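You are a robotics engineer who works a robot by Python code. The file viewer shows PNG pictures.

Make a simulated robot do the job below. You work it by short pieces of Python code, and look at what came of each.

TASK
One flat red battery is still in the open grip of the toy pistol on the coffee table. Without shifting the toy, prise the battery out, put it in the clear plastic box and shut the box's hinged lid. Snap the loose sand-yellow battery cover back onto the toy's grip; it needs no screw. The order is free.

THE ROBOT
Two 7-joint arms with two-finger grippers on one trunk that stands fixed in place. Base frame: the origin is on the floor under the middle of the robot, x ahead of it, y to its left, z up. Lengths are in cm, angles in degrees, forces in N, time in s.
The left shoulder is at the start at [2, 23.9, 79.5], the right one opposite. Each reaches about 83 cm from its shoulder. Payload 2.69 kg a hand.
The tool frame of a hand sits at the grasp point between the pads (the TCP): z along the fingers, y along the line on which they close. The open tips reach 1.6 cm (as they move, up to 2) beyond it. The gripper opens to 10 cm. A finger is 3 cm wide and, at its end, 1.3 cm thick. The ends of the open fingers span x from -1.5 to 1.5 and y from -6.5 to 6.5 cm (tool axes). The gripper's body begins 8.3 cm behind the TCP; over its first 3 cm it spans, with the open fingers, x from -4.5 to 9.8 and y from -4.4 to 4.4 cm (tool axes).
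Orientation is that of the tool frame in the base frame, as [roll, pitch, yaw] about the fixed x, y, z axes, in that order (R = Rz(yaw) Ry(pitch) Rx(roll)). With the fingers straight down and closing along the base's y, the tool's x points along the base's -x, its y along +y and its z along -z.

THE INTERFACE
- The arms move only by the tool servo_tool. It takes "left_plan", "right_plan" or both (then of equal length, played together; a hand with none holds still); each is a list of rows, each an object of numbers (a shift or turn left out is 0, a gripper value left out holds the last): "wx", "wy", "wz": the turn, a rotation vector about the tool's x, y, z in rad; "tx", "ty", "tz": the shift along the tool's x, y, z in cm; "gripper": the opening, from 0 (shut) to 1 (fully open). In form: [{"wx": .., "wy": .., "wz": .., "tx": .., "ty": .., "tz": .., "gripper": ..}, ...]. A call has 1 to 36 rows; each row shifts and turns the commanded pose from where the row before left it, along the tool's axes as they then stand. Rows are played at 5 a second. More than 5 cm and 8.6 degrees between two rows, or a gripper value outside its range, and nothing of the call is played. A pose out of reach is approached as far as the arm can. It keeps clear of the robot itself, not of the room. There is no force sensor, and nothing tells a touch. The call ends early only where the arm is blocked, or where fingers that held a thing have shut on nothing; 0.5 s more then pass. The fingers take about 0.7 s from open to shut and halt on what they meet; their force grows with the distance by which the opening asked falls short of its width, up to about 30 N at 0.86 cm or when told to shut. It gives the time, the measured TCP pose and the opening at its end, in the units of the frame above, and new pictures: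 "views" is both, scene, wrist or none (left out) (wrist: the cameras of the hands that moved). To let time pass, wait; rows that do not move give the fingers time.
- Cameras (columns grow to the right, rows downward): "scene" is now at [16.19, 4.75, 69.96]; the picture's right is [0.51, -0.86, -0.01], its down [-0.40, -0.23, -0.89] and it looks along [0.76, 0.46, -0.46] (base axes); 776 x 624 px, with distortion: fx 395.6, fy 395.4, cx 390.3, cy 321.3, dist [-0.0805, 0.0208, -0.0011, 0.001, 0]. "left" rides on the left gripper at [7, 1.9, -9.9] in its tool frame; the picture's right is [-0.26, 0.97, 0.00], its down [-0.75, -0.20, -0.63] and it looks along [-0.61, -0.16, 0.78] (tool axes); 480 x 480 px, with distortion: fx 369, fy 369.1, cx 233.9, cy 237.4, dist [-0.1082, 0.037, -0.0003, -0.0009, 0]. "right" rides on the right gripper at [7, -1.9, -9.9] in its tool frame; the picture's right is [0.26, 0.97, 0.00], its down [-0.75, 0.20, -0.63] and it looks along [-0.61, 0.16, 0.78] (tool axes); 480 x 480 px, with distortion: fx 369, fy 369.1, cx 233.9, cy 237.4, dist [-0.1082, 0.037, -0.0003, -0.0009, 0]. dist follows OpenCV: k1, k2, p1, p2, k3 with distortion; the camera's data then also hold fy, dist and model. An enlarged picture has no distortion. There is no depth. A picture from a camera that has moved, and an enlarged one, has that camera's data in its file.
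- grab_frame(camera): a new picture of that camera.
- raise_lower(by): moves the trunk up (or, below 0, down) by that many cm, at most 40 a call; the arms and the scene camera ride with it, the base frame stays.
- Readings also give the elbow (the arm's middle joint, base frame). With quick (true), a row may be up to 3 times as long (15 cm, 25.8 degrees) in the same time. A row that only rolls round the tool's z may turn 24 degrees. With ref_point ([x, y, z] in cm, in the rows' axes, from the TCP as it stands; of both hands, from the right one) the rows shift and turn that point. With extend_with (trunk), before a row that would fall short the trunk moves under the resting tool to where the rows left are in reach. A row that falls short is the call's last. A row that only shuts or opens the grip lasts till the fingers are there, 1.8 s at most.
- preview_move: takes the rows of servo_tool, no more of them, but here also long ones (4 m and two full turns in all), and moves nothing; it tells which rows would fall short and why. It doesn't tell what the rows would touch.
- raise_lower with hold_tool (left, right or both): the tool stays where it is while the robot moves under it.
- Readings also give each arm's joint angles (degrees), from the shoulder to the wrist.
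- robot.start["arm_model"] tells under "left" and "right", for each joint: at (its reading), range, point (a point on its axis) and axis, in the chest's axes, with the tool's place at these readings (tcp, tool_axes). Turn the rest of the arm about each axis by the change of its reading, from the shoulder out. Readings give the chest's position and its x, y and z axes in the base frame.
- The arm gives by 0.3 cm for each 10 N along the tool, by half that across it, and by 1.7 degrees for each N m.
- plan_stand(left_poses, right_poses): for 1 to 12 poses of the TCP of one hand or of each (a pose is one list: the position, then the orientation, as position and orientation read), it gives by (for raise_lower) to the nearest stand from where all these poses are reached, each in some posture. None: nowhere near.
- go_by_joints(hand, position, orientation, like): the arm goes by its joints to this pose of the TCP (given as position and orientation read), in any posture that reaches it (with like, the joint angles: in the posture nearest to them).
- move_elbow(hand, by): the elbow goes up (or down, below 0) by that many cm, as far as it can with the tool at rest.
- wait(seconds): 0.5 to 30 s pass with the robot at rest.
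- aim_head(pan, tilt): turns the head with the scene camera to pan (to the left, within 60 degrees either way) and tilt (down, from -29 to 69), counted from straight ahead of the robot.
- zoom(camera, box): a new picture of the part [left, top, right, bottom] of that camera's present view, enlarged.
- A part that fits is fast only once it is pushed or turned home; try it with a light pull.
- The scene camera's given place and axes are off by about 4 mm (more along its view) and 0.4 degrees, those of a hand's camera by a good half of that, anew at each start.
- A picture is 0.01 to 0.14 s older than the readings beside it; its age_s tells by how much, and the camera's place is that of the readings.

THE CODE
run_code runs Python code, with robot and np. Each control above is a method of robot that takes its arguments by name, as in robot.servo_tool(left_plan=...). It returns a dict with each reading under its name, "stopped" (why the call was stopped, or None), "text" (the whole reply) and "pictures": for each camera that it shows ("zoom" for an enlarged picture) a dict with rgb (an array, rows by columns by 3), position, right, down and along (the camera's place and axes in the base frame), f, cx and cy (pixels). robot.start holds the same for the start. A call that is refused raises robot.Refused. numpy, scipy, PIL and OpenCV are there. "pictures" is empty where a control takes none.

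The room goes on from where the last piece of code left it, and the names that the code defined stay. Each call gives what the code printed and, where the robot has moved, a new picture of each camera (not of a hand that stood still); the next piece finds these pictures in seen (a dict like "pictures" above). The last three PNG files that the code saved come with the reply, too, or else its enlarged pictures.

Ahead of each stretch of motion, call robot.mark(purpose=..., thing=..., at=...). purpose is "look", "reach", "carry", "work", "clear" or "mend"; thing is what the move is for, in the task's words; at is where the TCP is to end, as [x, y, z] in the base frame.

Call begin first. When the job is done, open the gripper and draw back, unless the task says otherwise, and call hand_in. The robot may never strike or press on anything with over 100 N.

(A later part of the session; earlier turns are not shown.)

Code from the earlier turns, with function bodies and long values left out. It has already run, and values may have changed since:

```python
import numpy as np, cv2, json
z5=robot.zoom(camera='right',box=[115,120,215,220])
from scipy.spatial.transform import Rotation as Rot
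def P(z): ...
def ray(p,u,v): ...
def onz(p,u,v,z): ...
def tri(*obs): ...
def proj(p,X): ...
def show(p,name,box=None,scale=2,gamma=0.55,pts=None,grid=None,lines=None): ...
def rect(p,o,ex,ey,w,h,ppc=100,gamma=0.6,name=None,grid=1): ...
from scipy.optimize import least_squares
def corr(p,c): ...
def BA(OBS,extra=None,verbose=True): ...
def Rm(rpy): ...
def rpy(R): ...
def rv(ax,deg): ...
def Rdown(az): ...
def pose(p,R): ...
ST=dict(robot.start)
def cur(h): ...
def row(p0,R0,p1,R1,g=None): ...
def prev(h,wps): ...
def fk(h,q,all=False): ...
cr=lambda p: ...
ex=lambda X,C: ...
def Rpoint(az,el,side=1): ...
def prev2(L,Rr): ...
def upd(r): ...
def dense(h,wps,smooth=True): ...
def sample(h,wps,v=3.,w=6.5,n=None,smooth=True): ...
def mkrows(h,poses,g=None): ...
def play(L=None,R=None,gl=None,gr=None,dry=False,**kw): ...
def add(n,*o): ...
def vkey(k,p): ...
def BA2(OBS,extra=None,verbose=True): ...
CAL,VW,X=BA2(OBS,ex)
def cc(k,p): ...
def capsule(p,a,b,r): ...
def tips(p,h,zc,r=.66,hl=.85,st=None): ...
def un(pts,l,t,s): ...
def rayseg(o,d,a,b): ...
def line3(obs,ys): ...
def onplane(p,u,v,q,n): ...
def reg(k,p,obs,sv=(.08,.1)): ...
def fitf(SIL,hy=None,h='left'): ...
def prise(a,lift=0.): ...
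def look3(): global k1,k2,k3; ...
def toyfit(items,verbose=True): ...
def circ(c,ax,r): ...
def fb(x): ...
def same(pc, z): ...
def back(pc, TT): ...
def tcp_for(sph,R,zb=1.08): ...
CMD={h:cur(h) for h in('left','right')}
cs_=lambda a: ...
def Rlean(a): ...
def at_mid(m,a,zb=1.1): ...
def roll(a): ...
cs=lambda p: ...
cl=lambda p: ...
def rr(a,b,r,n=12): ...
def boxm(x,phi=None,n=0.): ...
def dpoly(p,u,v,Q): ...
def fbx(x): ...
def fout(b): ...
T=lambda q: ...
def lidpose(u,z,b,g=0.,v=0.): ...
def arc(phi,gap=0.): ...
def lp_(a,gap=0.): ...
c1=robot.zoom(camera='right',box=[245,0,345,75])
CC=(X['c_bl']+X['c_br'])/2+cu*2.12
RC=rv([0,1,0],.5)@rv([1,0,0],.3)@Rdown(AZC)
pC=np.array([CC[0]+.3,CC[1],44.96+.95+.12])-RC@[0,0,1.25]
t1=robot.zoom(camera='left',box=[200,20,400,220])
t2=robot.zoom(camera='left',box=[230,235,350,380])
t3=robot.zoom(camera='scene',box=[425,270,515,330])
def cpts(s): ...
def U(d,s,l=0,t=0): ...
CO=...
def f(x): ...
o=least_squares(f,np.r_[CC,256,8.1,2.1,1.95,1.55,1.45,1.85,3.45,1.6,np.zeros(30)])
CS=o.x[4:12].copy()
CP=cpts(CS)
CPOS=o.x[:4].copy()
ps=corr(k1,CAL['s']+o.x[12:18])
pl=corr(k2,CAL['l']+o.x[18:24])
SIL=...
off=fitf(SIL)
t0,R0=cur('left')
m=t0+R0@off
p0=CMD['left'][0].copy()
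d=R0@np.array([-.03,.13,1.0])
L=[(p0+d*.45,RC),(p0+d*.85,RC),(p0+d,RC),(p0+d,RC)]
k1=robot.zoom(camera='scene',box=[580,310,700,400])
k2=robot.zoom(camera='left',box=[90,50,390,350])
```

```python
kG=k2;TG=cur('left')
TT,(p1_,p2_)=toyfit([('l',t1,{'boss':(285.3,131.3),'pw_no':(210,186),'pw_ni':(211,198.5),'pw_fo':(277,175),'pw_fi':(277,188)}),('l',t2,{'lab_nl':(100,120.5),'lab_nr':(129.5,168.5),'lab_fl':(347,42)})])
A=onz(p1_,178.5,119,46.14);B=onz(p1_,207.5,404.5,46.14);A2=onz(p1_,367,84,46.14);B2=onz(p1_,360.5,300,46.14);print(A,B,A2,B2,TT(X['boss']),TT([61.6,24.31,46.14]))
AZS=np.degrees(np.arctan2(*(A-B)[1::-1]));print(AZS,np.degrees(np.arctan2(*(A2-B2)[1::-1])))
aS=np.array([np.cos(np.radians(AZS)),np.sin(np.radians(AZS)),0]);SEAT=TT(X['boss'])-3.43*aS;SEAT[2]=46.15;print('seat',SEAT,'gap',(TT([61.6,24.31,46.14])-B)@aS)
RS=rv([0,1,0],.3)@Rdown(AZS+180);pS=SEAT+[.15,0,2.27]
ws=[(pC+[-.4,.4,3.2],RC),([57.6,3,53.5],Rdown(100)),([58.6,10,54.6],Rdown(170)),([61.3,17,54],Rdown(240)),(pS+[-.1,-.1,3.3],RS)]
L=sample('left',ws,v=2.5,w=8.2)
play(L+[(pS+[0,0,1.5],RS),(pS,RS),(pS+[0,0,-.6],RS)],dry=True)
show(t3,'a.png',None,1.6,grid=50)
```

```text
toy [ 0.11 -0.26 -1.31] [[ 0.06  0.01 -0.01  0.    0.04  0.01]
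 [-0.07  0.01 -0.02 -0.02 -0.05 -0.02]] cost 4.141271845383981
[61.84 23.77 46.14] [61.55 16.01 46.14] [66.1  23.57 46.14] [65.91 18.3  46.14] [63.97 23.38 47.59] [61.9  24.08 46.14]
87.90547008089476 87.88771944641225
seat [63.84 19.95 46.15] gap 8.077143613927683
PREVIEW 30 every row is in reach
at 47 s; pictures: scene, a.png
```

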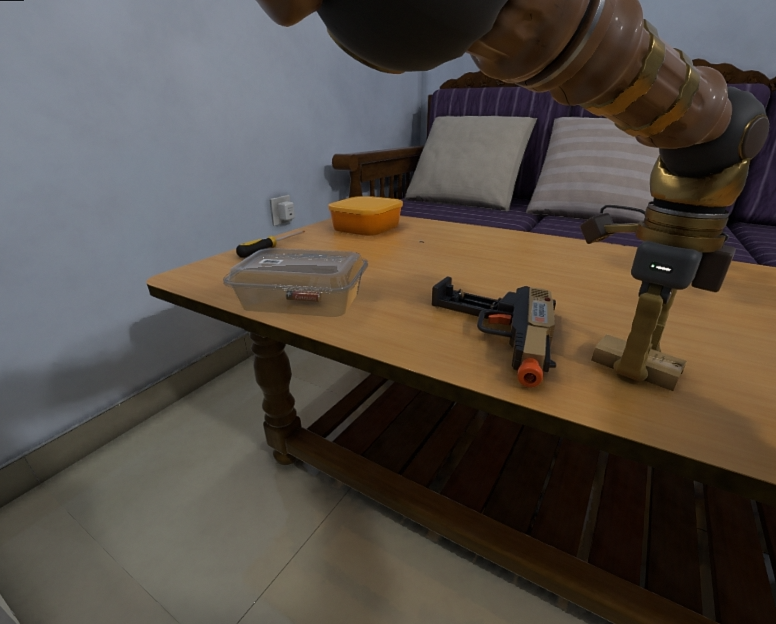

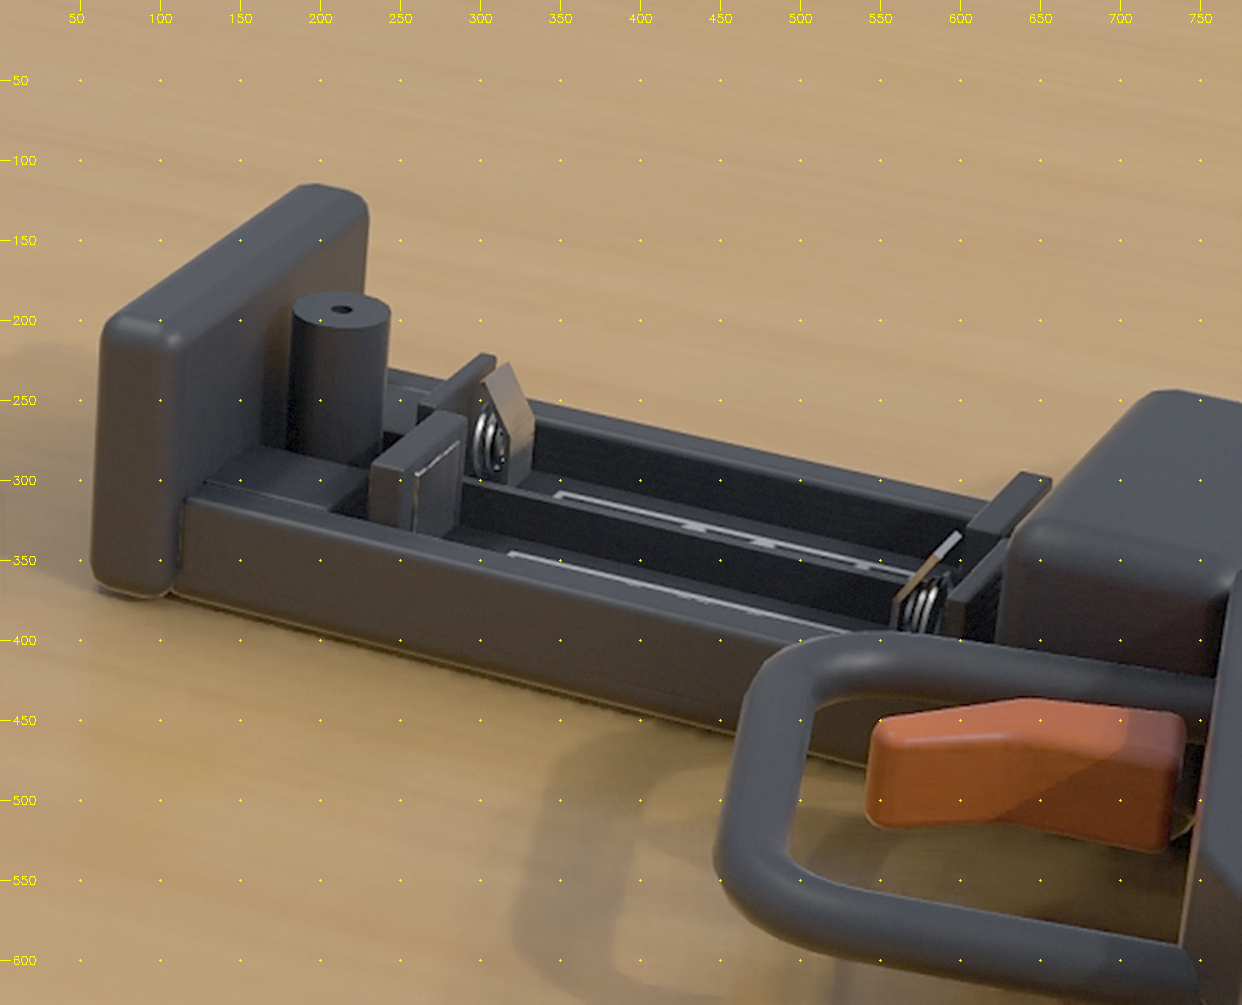

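```python
robot.mark(purpose='carry',thing="sand-yellow battery cover onto the toy's grip",at=[float(a) for a in pS])
r=play(L)
k1=robot.zoom(camera='scene',box=[425,250,525,330]);show(k1,'a.png',None,1.6,grid=50)
k2=robot.zoom(camera='left',box=[90,50,390,350]);show(k2,'b.png',None,2.5,grid=50)
k3=robot.zoom(camera='left',box=[100,0,340,200]);show(k3,'c.png',None,2.5,grid=50,gamma=.45)
```

```text
left rows 27 at [63.78 19.77 51.74] err [-0.11 -0.08  0.02] rot err [-0.3  -0.29 -0.2 ] w 4.31 q [101.8, 5.0, 29.1, 37.1, -31.6, -68.5, 101.6]
t 53.0 stopped None chest [1.43, 0.11, 77.26] [0.0, 69.0]
at 53 s; pictures: scene, left, a.png, b.png, c.png
```

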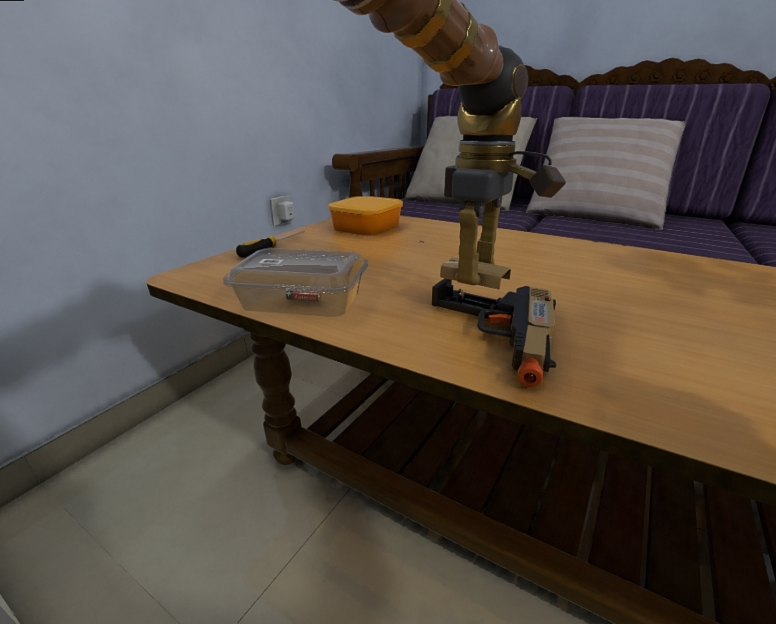

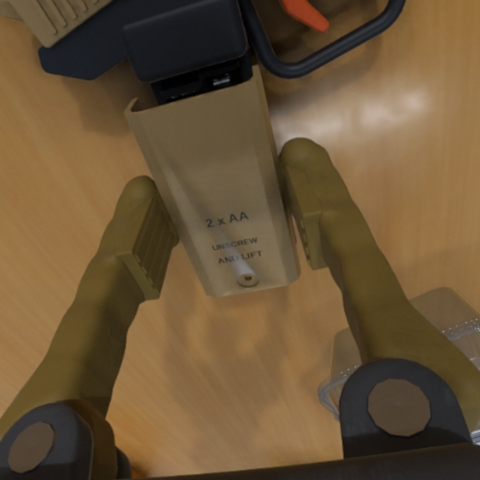

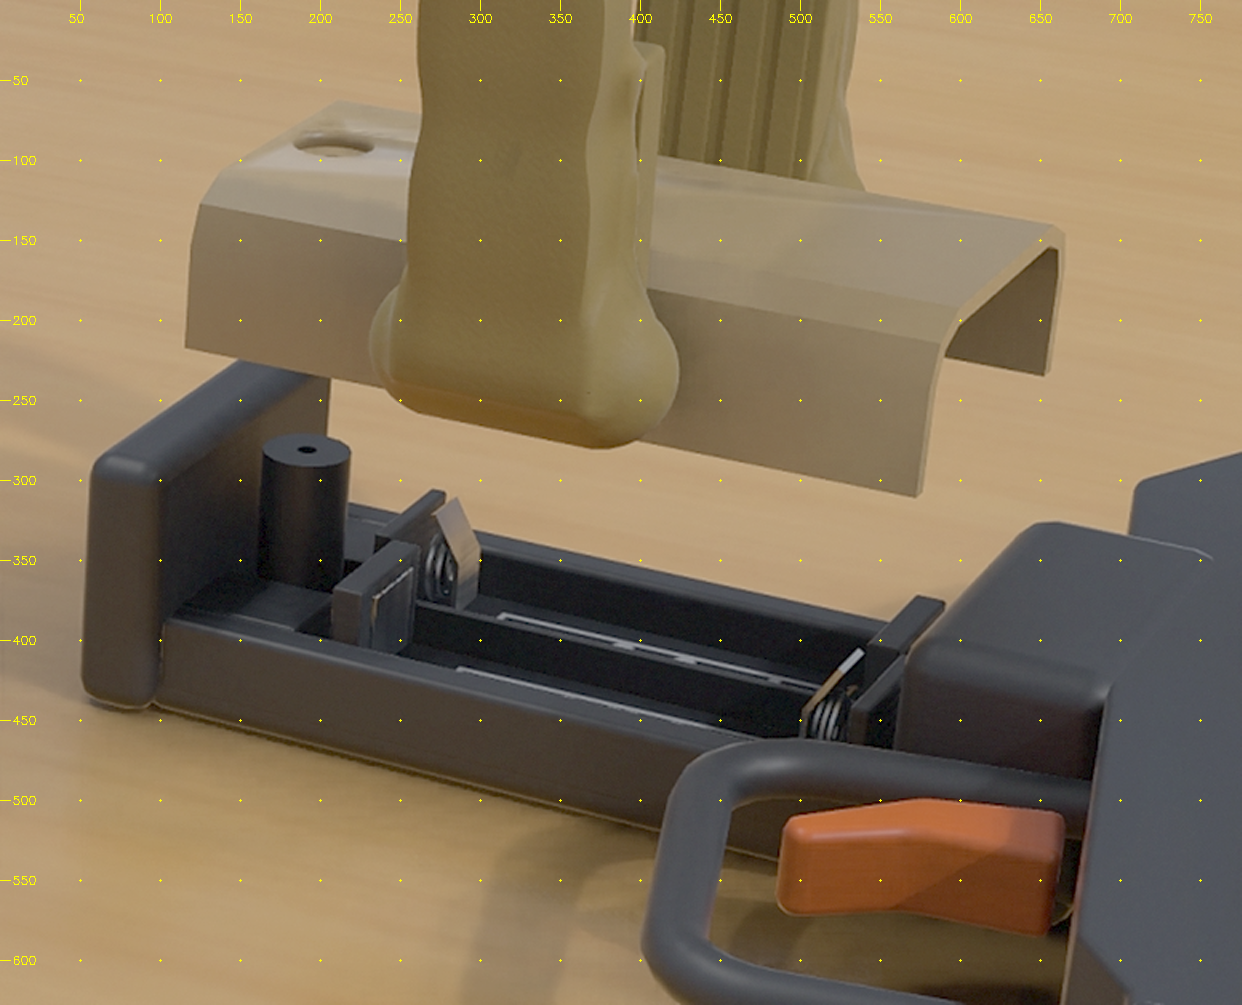

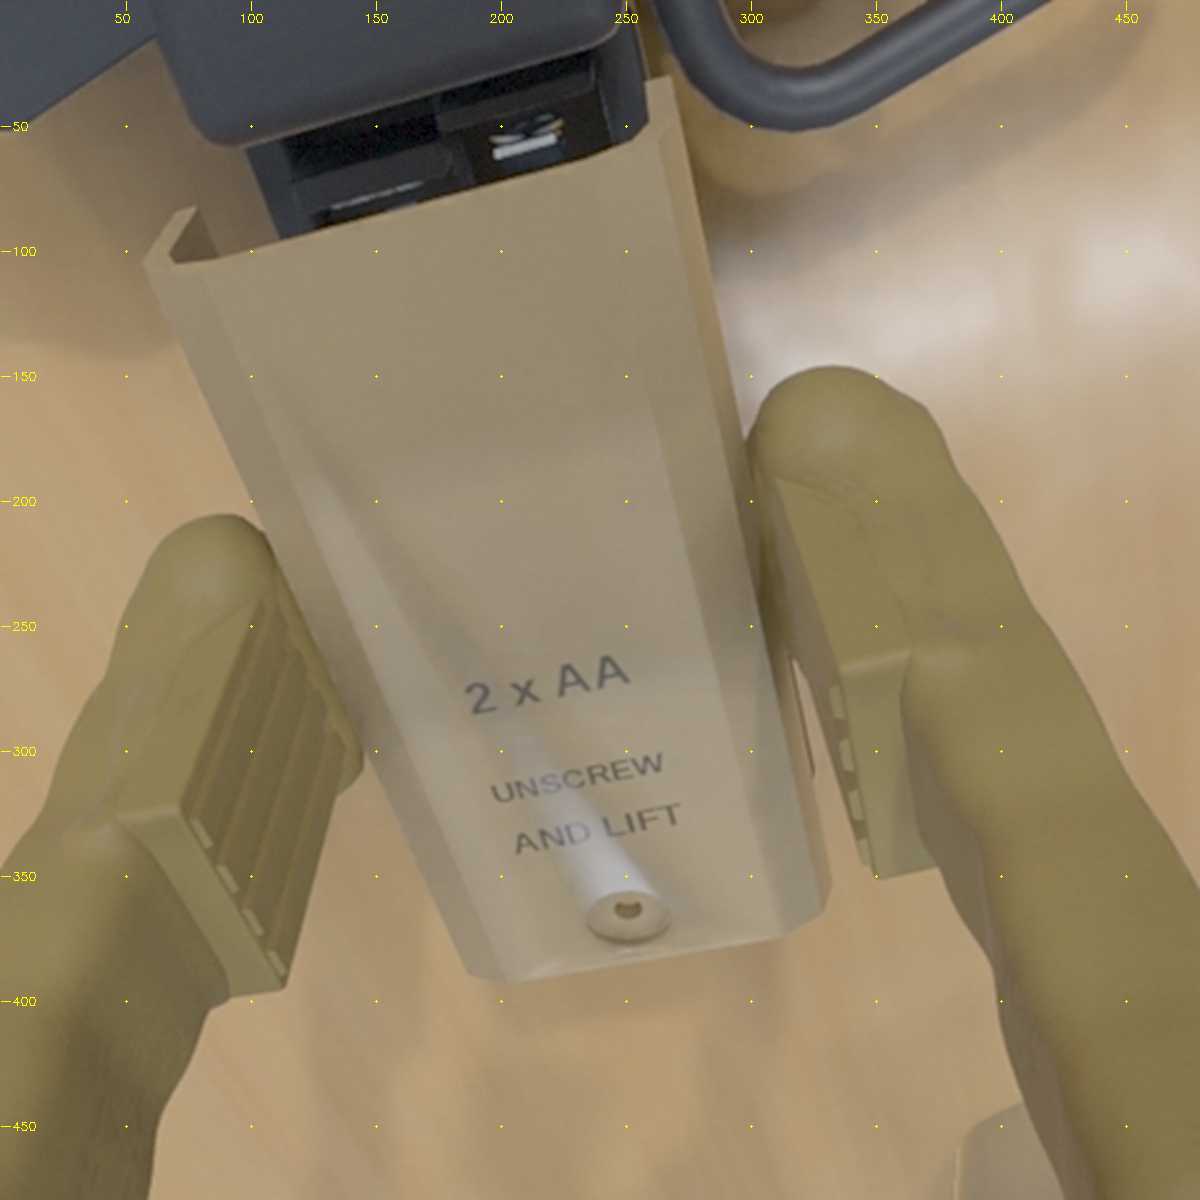

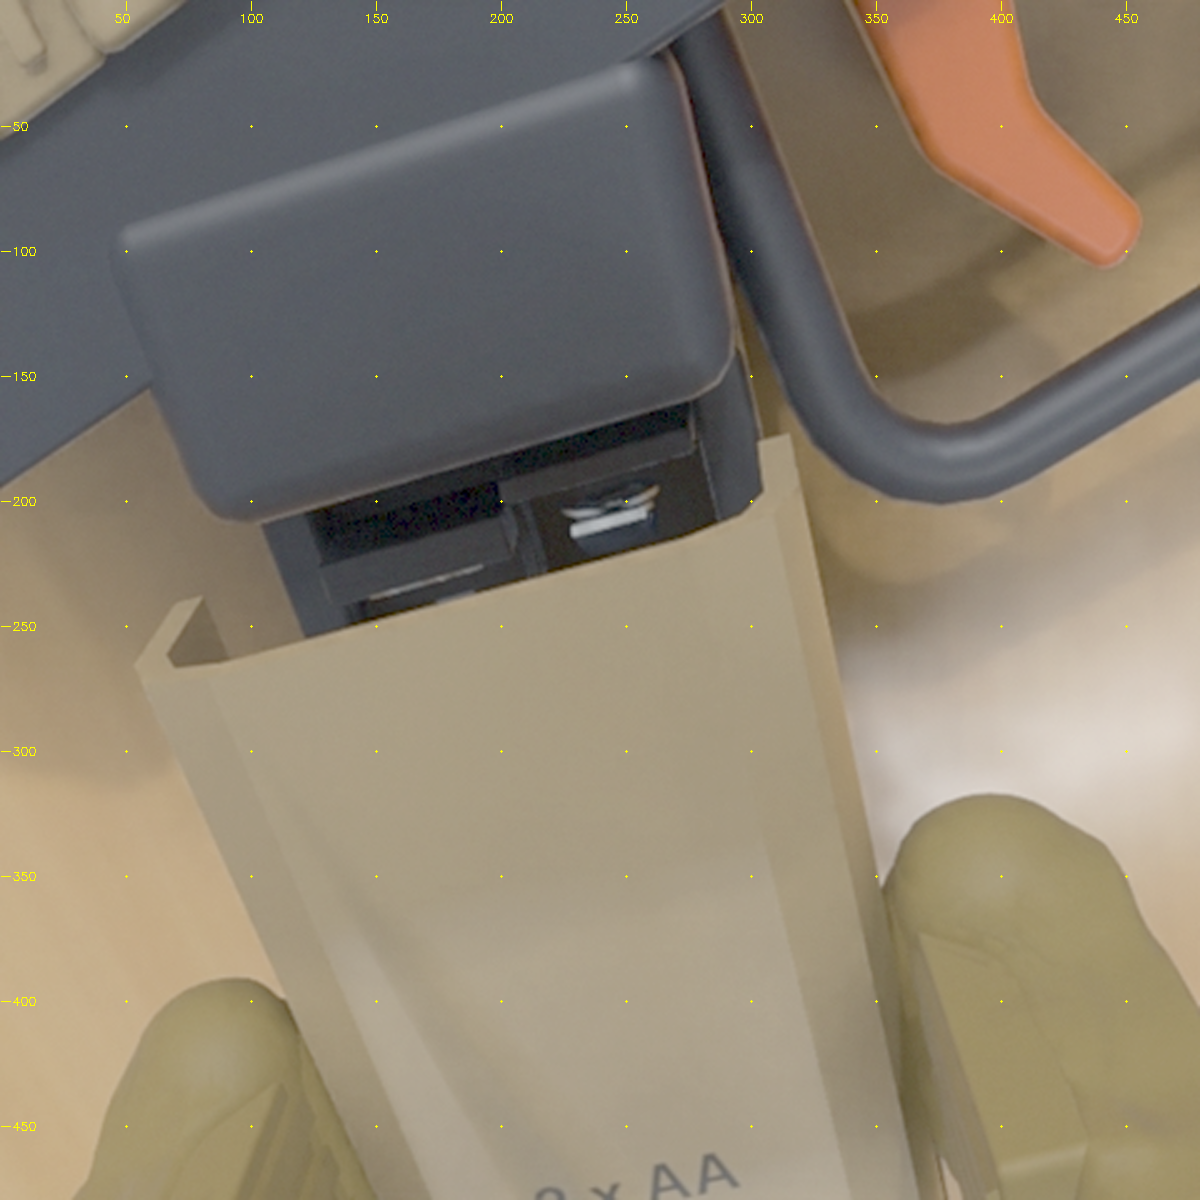

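```python
SP={'boss':(3.43,0,1.44),'pw_no':(2.30,1.6,.58),'pw_ni':(1.96,1.6,.58),'pw_fo':(2.30,.03,.58),'pw_fi':(1.96,.03,.58),'qw_fi':(-3.21,-1.61,.58),'qw_ni':(-3.21,-.04,.58),'qw_fo':(-3.55,-1.61,.58),'qw_no':(-3.55,-.04,.58),'weh':(4.04,2.12,-.01),'wen':(-4.04,2.14,-.02)}
SP={k:np.array(v) for k,v in SP.items()}
HC=U({'smn':(150,277),'tmn':(203,273),'tpn':(596,170),'spn':(658,140),'smh':(470,974),'tmh':(512,984),'tph':(780,938),'sph':(822,914),'hole':(628,909),'bpn':(670,76),'bmn':(176,211)},2.5)
def seatfit(items,lines=()):
    def un_(x):
        Rs=rv([0,0,1],x[2]);s0=np.array([x[0],x[1],46.15]);Rc=Rot.from_rotvec(np.radians(x[6:9])).as_matrix()
        return (lambda p:s0+np.array(p)@Rs.T),(lambda p:s0+(x[3:6]+np.array(p)@Rc.T)@Rs.T),{'s':x[9:15],'l':x[15:21]}
    def f(x,pr=False):
        Ts,Tc,V=un_(x);out=[(x[:3]-[63.78,19.98,87.85])/[.15,.15,.25],V['s']/([.06]*3+[.08]*3),V['l']/([.1]*3+[.15]*3)]
        for k,p,obs in items:
            q=corr(p,CAL[k]+V[k])
            for n,uv in obs.items():
                out.append((proj(q,Ts(SP[n]) if n in SP else Tc(CP[n]))[0]-uv)/.8)
                if pr and np.abs(out[-1]).max()>2: print(k,n,out[-1]*.8)
        for k,p,a,b,rad,pts in lines:
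            q=corr(p,CAL[k]+V[k]);out.append(np.array([(rayseg(*ray(q,u,v),Ts(a),Ts(b))-rad)/.02 for u,v in pts]))
            if pr: print('line',out[-1]*.02)
        return np.concatenate(out)
    o=least_squares(f,np.r_[63.8,20,87.9,0,0,2,np.zeros(15)]);f(o.x,True);sd=np.sqrt(np.diag(np.linalg.inv(o.jac.T@o.jac)))
    print('seat',o.x[:3],'cover a,b,z',np.round(o.x[3:6],3),'rot',o.x[6:9],'sd',sd[3:9],'views',o.x[9:],'cost',o.cost)
    return o.x,un_(o.x)
xs,(Ts,Tc,V)=seatfit([('s',k1,U({'boss':(307,450),'pw_no':(334,589),'pw_ni':(362,596),'pw_fo':(393,541),'pw_fi':(420,546),'qw_fi':(917,595),'qw_fo':(945,601),'qw_ni':(872,644),'weh':(168,619),'bph':(185,347),'bpn':(917,497),'sph':(201,205),'spn':(939,343),'tmh':(338,101),'tmn':(1054,225),'bmn':(1050,373)},1.6)),
('l',k3,U({'qw_fo':(321,567),'qw_fi':(333,603),'qw_no':(507,525),'qw_ni':(517,561),'wen':(738,348),'bpn':(789,434),'bmn':(176,602)},2.5)),('l',k2,HC)],
[('l',k3,(-5,2.11,-.03),(5,2.11,-.03),.03,un([(759,437)],0,0,2.5)),('l',k3,(-5,-2.11,-.03),(5,-2.11,-.03),.03,un([(262,525),(304,636)],0,0,2.5))])
q=corr(k3,CAL['l']+V['l']);Rs=rv([0,0,1],xs[2])
for u,v in un([(280,518),(450,468),(690,398)],0,0,2.5): print('neck edge',Rs.T@(onz(q,u,v,47.65)-Ts([0,0,0])))
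```

```text
s qw_fo [ 1.67 -0.  ]
s qw_ni [-1.66  0.2 ]
l qw_fi [0.71 1.86]
l qw_no [-2.95 -4.18]
l qw_ni [-1.64 -1.82]
l wen [2.33 3.06]
line [-0.02]
line [-0.02 -0.02]
seat [63.72 20.08 88.23] cover a,b,z [-0.15  0.18  3.29] rot [ 0.68  0.32 -0.54] sd [0.01 0.01 0.01 0.15 0.1  0.16] views [ 0.01 -0.01  0.04 -0.    0.03  0.02  0.05 -0.18  0.04  0.07  0.02 -0.01] cost 65.14077197827974
neck edge [-4.19 -1.52  1.5 ]
neck edge [-4.18 -0.15  1.5 ]
neck edge [-4.17  1.71  1.5 ]
at 53 s; pictures: none, as the robot has not moved
```

```python
def shift(dab,rot=(0,0,0),f=1.):
    p,R=CMD['left'];Rs=rv([0,0,1],88.0);c=p+R@[0,0,2.27];S=Rot.from_rotvec(Rs@np.radians(rot)*f).as_matrix()
    return c+Rs@np.array(dab)+S@(p-c),S@R
rot=(-.55,-.3,.4)
r=play([shift([.06,-.1,-.35],rot,.5),shift([.11,-.18,-.85],rot),shift([.11,-.18,-1.15],rot)])
def look4():
    global k1,k2,k3
    k1=robot.zoom(camera='scene',box=[425,262,515,332]);show(k1,'a.png',None,1.6,grid=50)
    k2=robot.zoom(camera='left',box=[90,50,390,350]);show(k2,'b.png',None,2.5,grid=50)
    k3=robot.zoom(camera='left',box=[110,20,290,200]);show(k3,'c.png',[0,0,480,330],2.5,grid=50,gamma=.45)
look4()
```

```text
left rows 3 at [63.84 20.02 50.46] err [-0.21  0.08 -0.11] rot err [-0.49 -0.03 -0.01] w 4.31 q [100.3, 4.7, 28.7, 36.0, -31.6, -67.7, 101.8]
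t 54.1 stopped None chest [1.43, 0.11, 77.26] [0.0, 69.0]
at 54 s; pictures: scene, left, a.png, b.png, c.png
```

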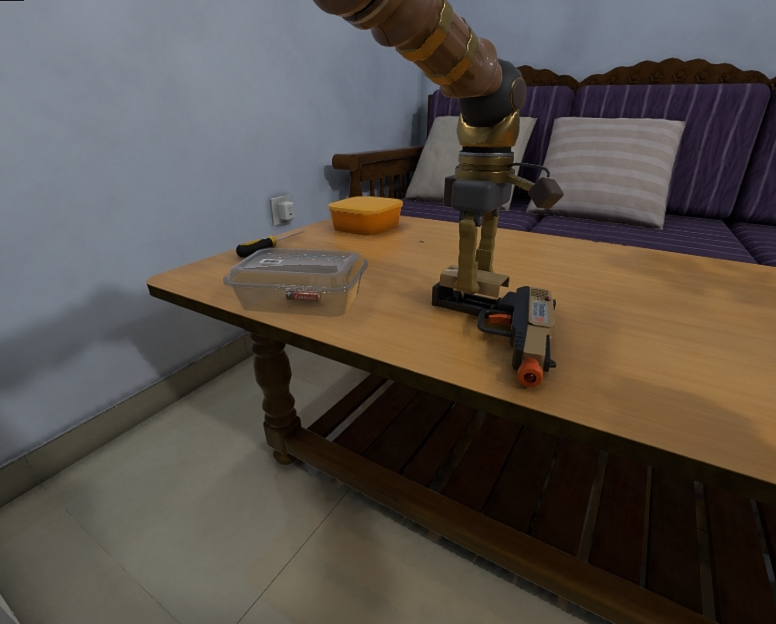

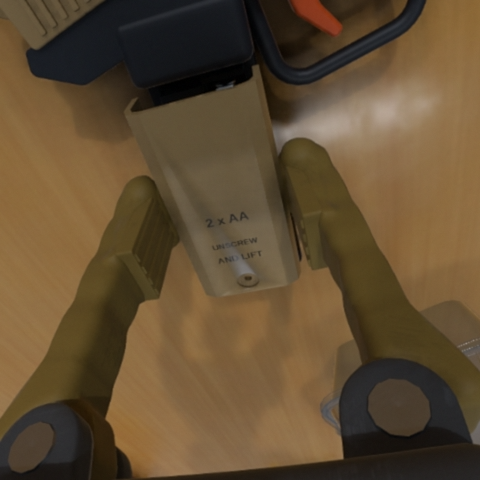

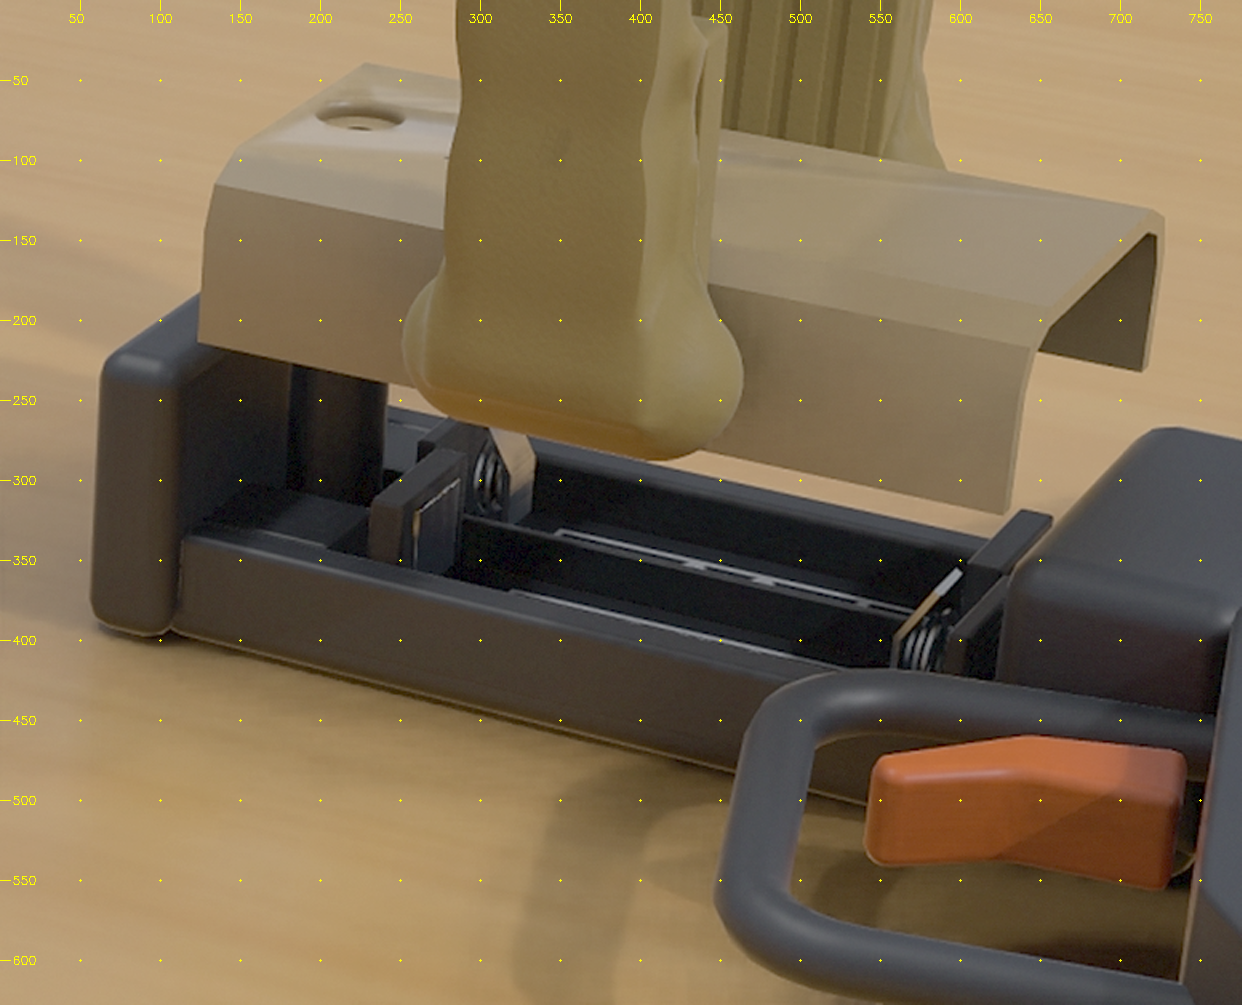

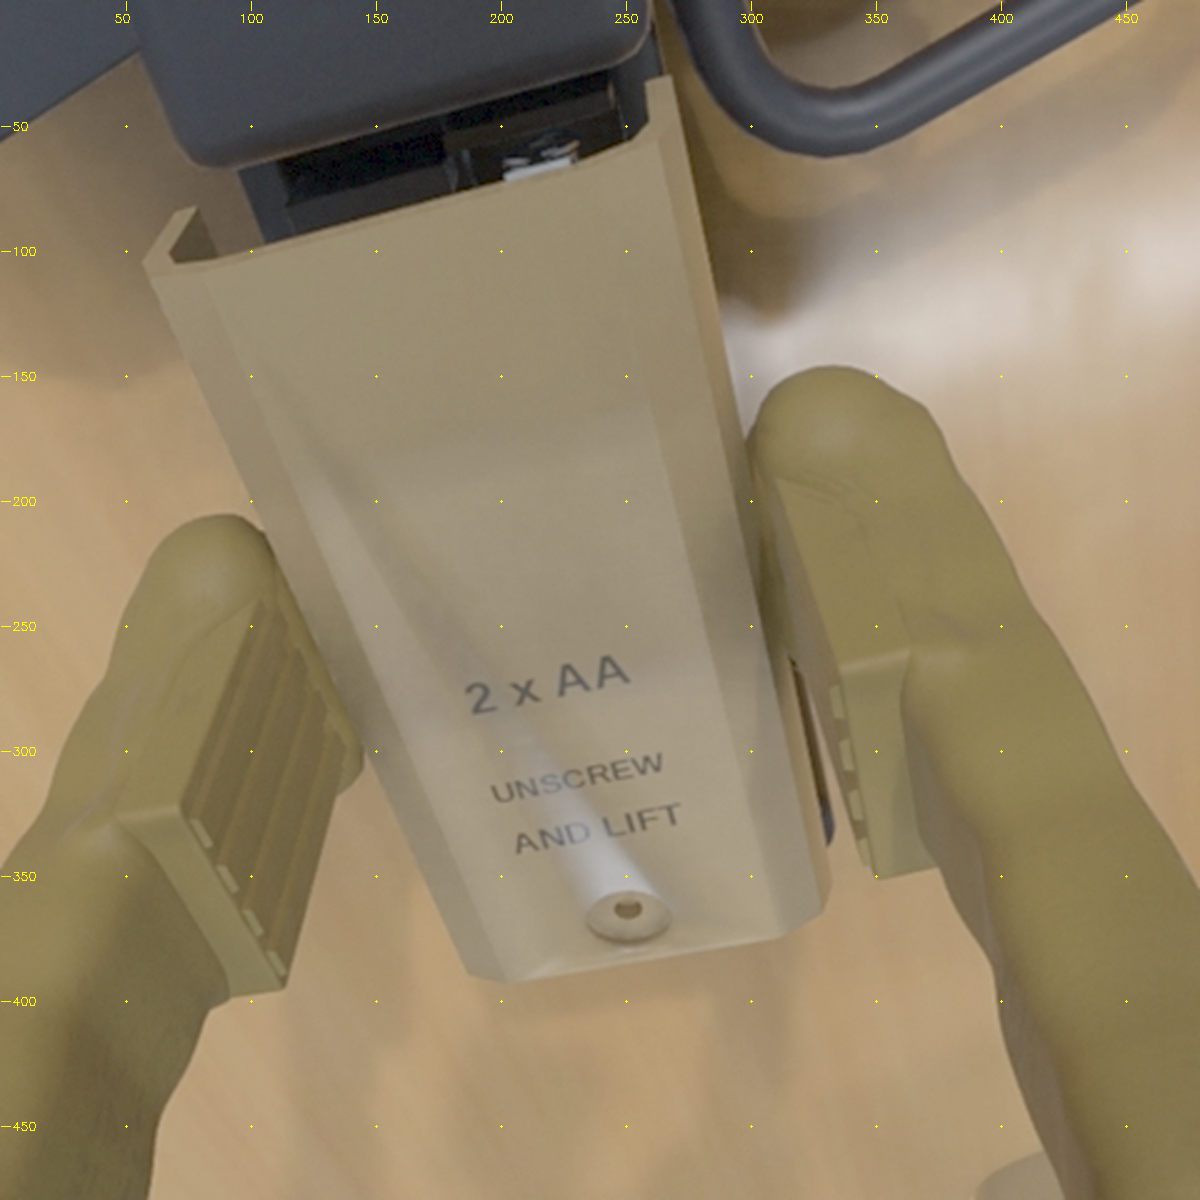

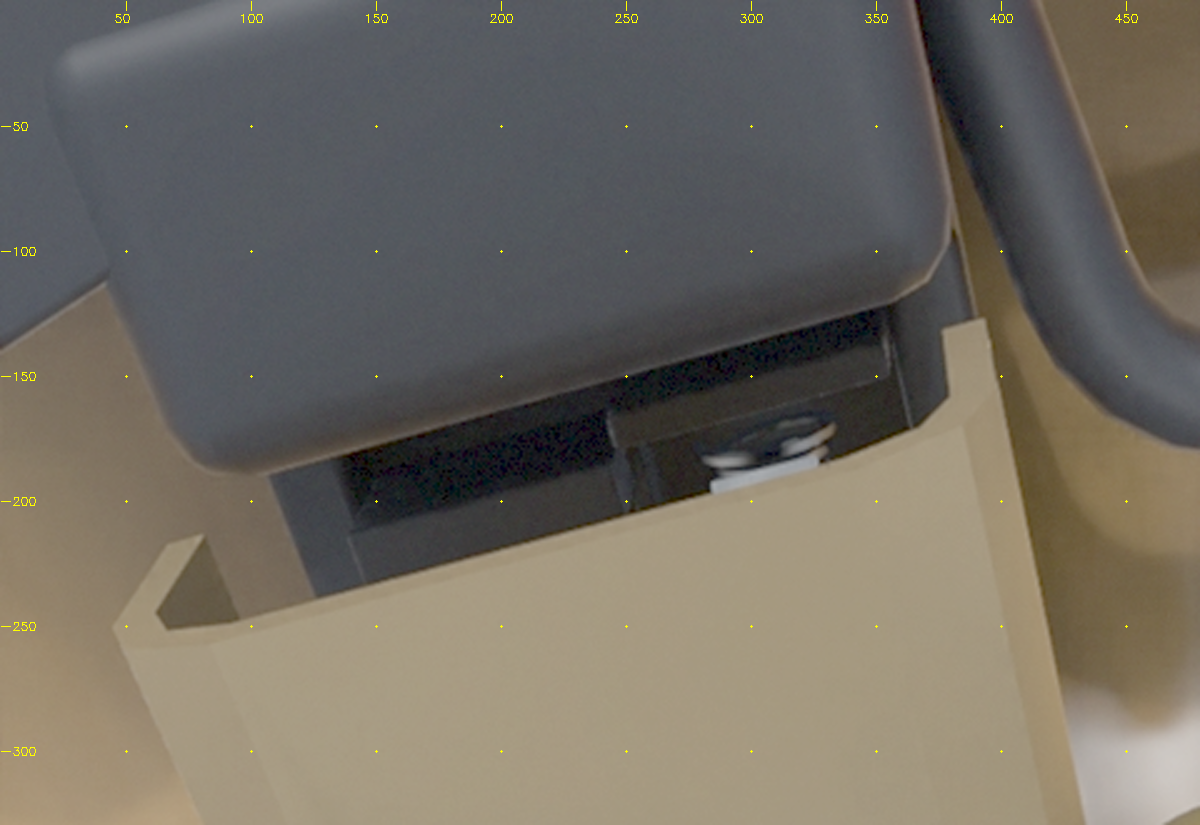

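```python
SP['qw_no']=np.array([-3.5,-.04,.58]);SP['wen']=np.array([-4.14,2.13,-.02])
xs,(Ts,Tc,V)=seatfit([('s',k1,U({'pw_no':(371,501),'pw_ni':(401,509),'pw_fo':(437,447),'pw_fi':(466,453),'qw_fi':(1022,509),'qw_fo':(1052,516),'qw_ni':(970,564),'weh':(187,534),'bph':(197,342),'bpn':(1005,514),'sph':(215,184),'spn':(1031,347),'tmh':(366,63),'tmn':(1150,209),'bmn':(1147,369)},1.6)),
('l',k3,U({'qw_fo':(348,535),'qw_no':(614,461),'wen':(952,232),'bpn':(985,318),'bmn':(168,544)},2.5)),('l',k2,HC)],
[('l',k3,(-5,2.11,-.03),(5,2.11,-.03),.03,un([(975,318)],0,0,2.5)),('l',k3,(-5,-2.11,-.03),(5,-2.11,-.03),.03,un([(270,479),(316,596)],0,0,2.5))])
q=corr(k3,CAL['l']+V['l']);Rs=rv([0,0,1],xs[2])
for u,v in un([(280,473),(580,384),(885,304)],0,0,2.5): print('neck edge',Rs.T@(onz(q,u,v,47.65)-Ts([0,0,0])))
for n in('bpn','bmn','bph','bmh'): print(n,Rs.T@(Tc(CP[n])-Ts([0,0,0])))
```

```text
s qw_fo [1.85 0.26]
s qw_ni [-2.15  0.2 ]
s bmn [ 0.21 -1.77]
l qw_fo [ 0.13 -1.61]
l qw_no [-1.38  4.11]
l wen [ 1.53 -2.86]
line [-0.]
line [-0.02 -0.03]
seat [63.72 20.08 87.79] cover a,b,z [-0.08  0.08  2.13] rot [0.44 0.05 0.62] sd [0.01 0.01 0.01 0.14 0.09 0.15] views [ 0.   -0.02  0.03 -0.01  0.05 -0.01  0.04 -0.14  0.    0.03  0.15 -0.15] cost 54.31101057702489
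neck edge [-4.16 -1.6   1.5 ]
neck edge [-4.2   0.08  1.5 ]
neck edge [-4.19  1.71  1.5 ]
bpn [-4.15  2.18  2.15]
bmn [-4.11 -2.1   2.12]
bph [3.94 2.27 2.14]
bmh [ 3.99 -2.02  2.11]
at 54 s; pictures: none, as the robot has not moved
```

```python
rot=(-.3,0,-.15)
r=play([shift([.04,-.06,-.12],rot),shift([.04,-.06,-.45],rot),shift([.04,-.06,-.9],rot),shift([.04,-.06,-1.35],rot)])
look4()
```

```text
left rows 4 at [63.9  20.07 49.19] err [-0.2   0.09 -0.03] rot err [-0.19  0.06  0.14] w 4.31 q [98.4, 4.2, 28.4, 34.3, -31.6, -67.0, 101.4]
t 55.4 stopped None chest [1.43, 0.1, 77.26] [0.0, 69.0]
at 55 s; pictures: scene, left, a.png, b.png, c.png
```

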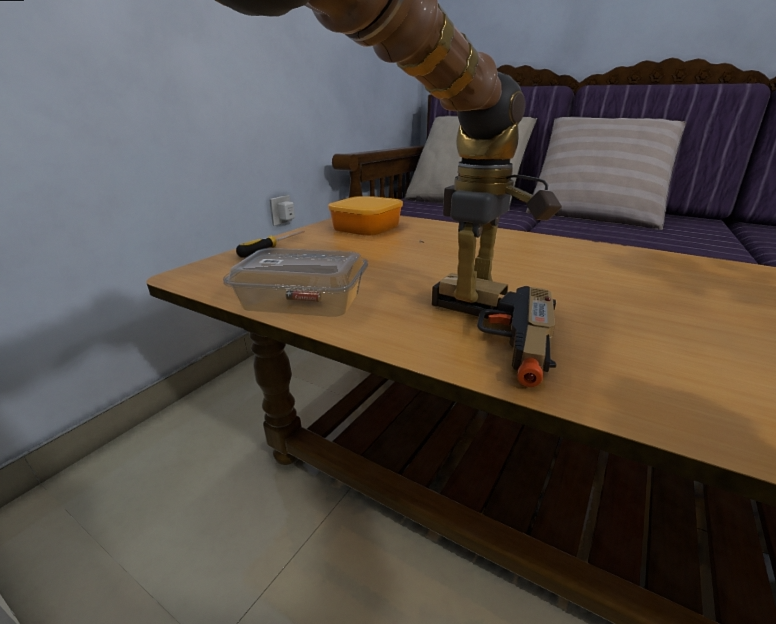

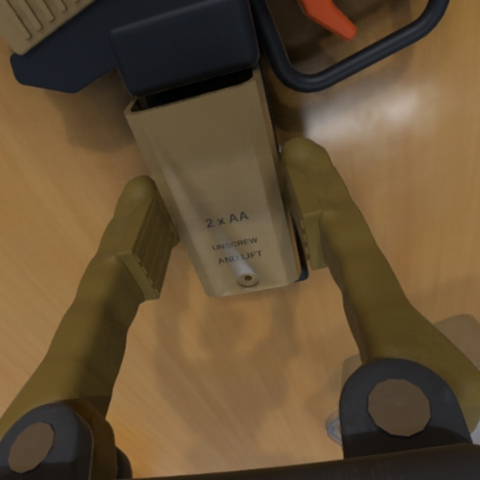

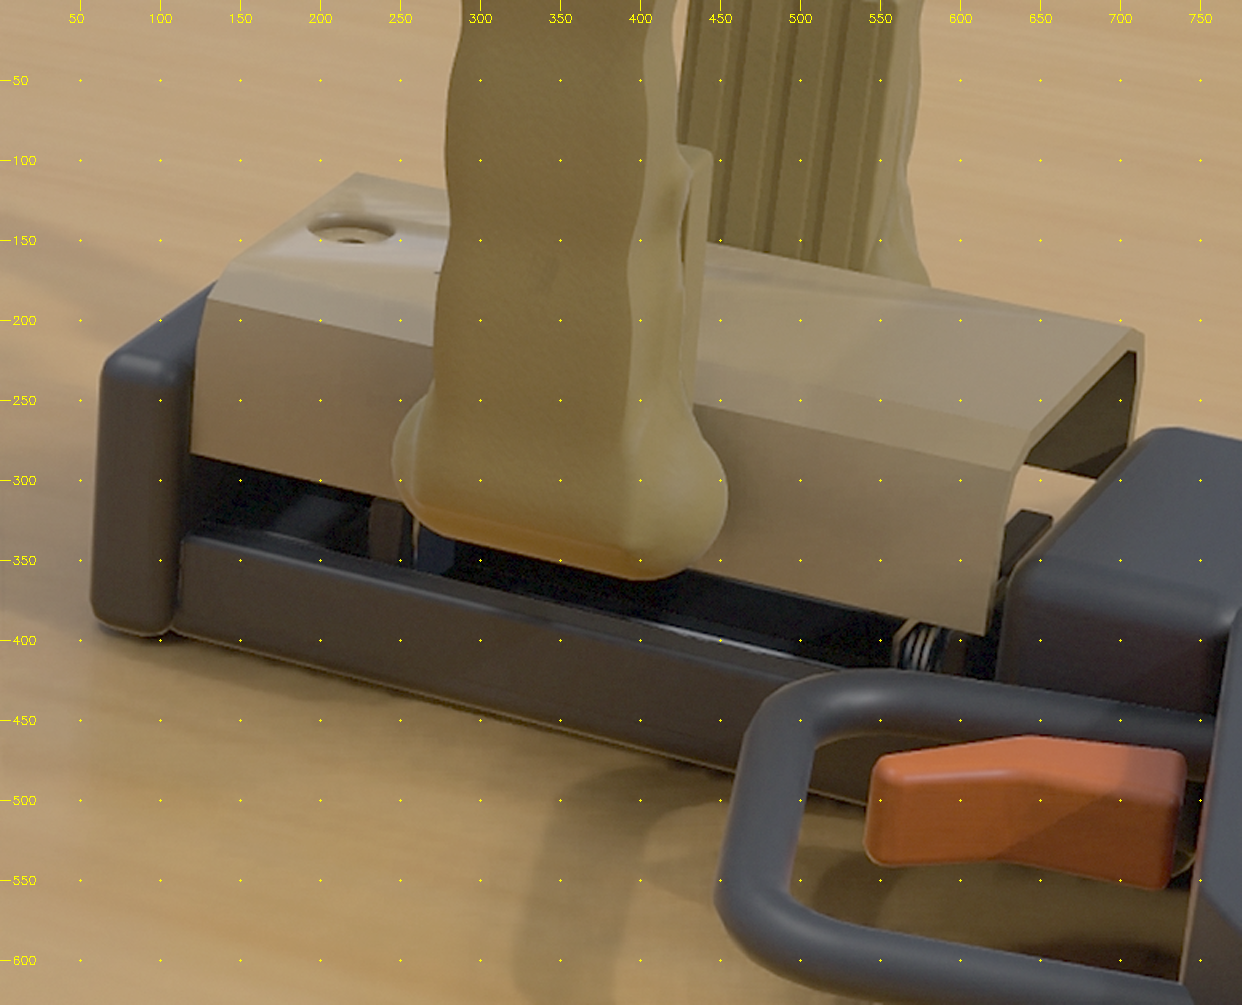

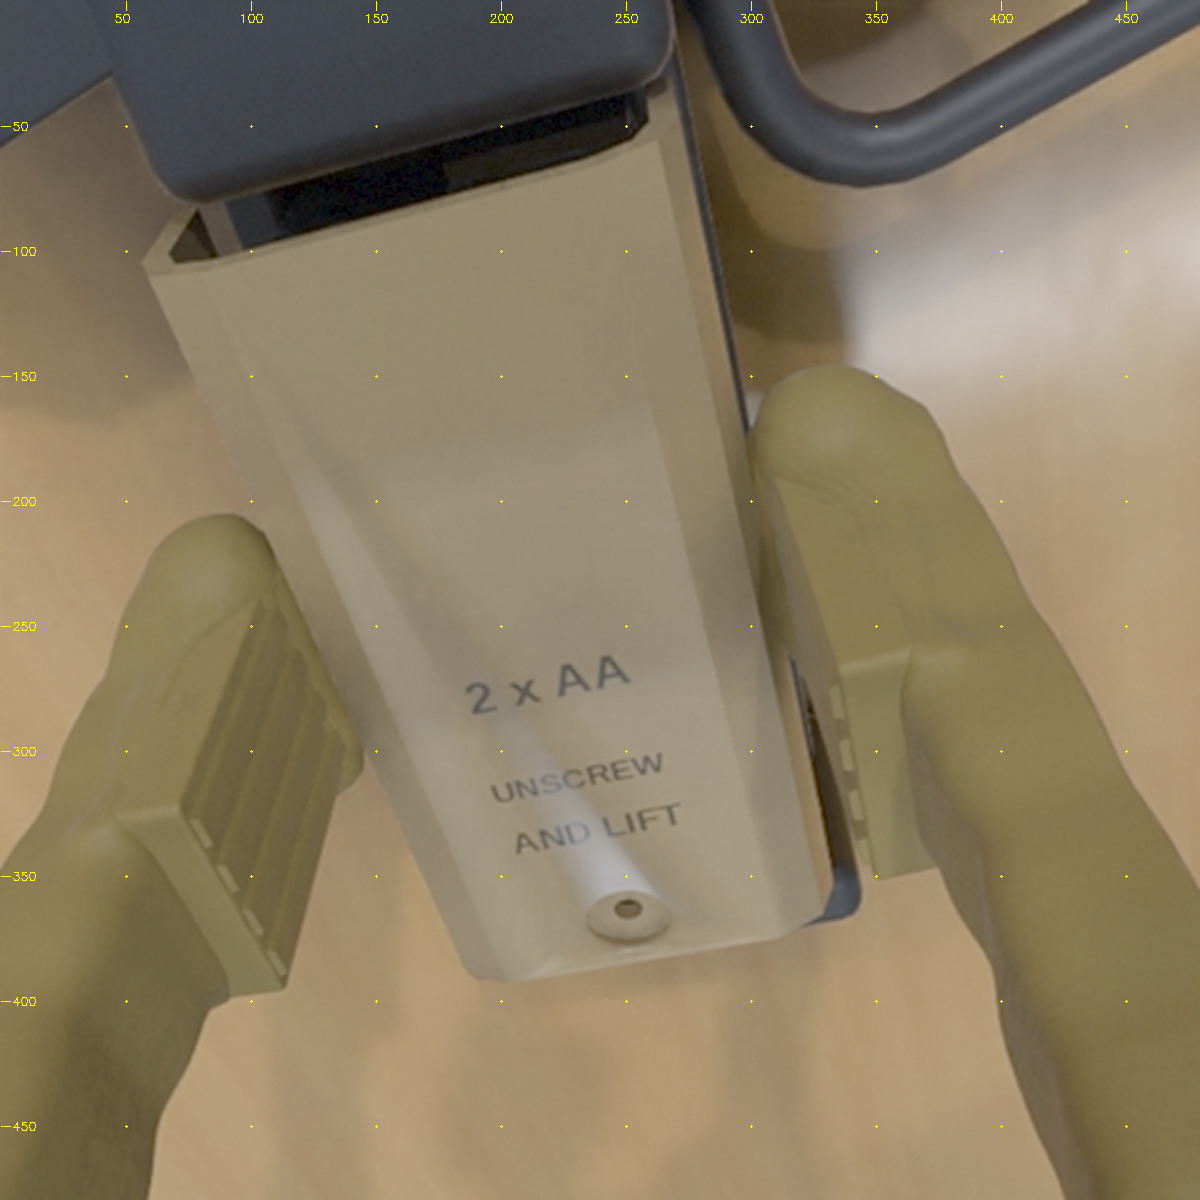

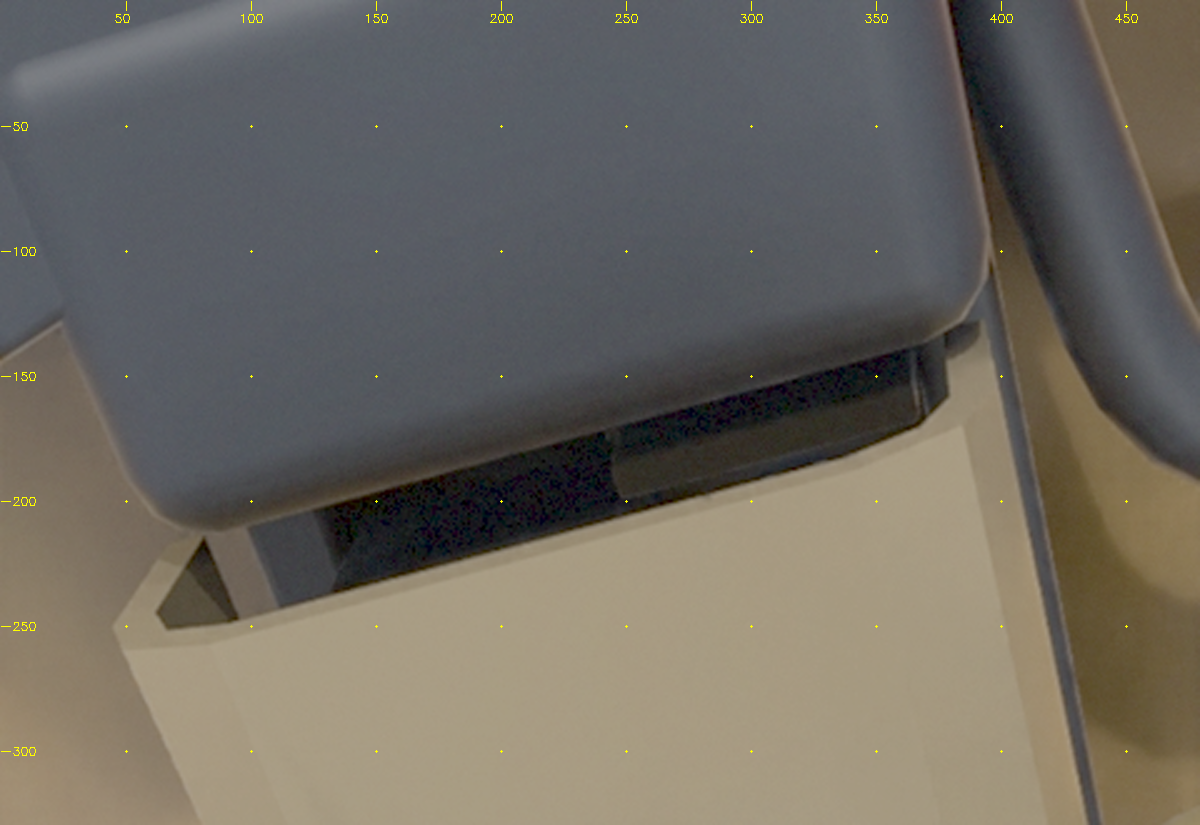

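```python
robot.mark(purpose='work',thing="sand-yellow battery cover (snap it home)",at=[63.85,20.05,48.3])
r=play([shift([-.01,.06,-z]) for z in(.2,.55,.85,1.1,1.3,1.45)])
look4()
```

```text
left rows 6 at [63.96 20.07 48.45] err [-0.08  0.1   0.68] rot err [-0.29  0.06  0.14] w 4.31 q [96.6, 3.7, 28.4, 31.9, -31.2, -67.2, 100.5]
t 57.2 stopped None chest [1.26, 0.1, 77.33] [0.0, 69.0]
at 57 s; pictures: scene, left, a.png, b.png, c.png
```

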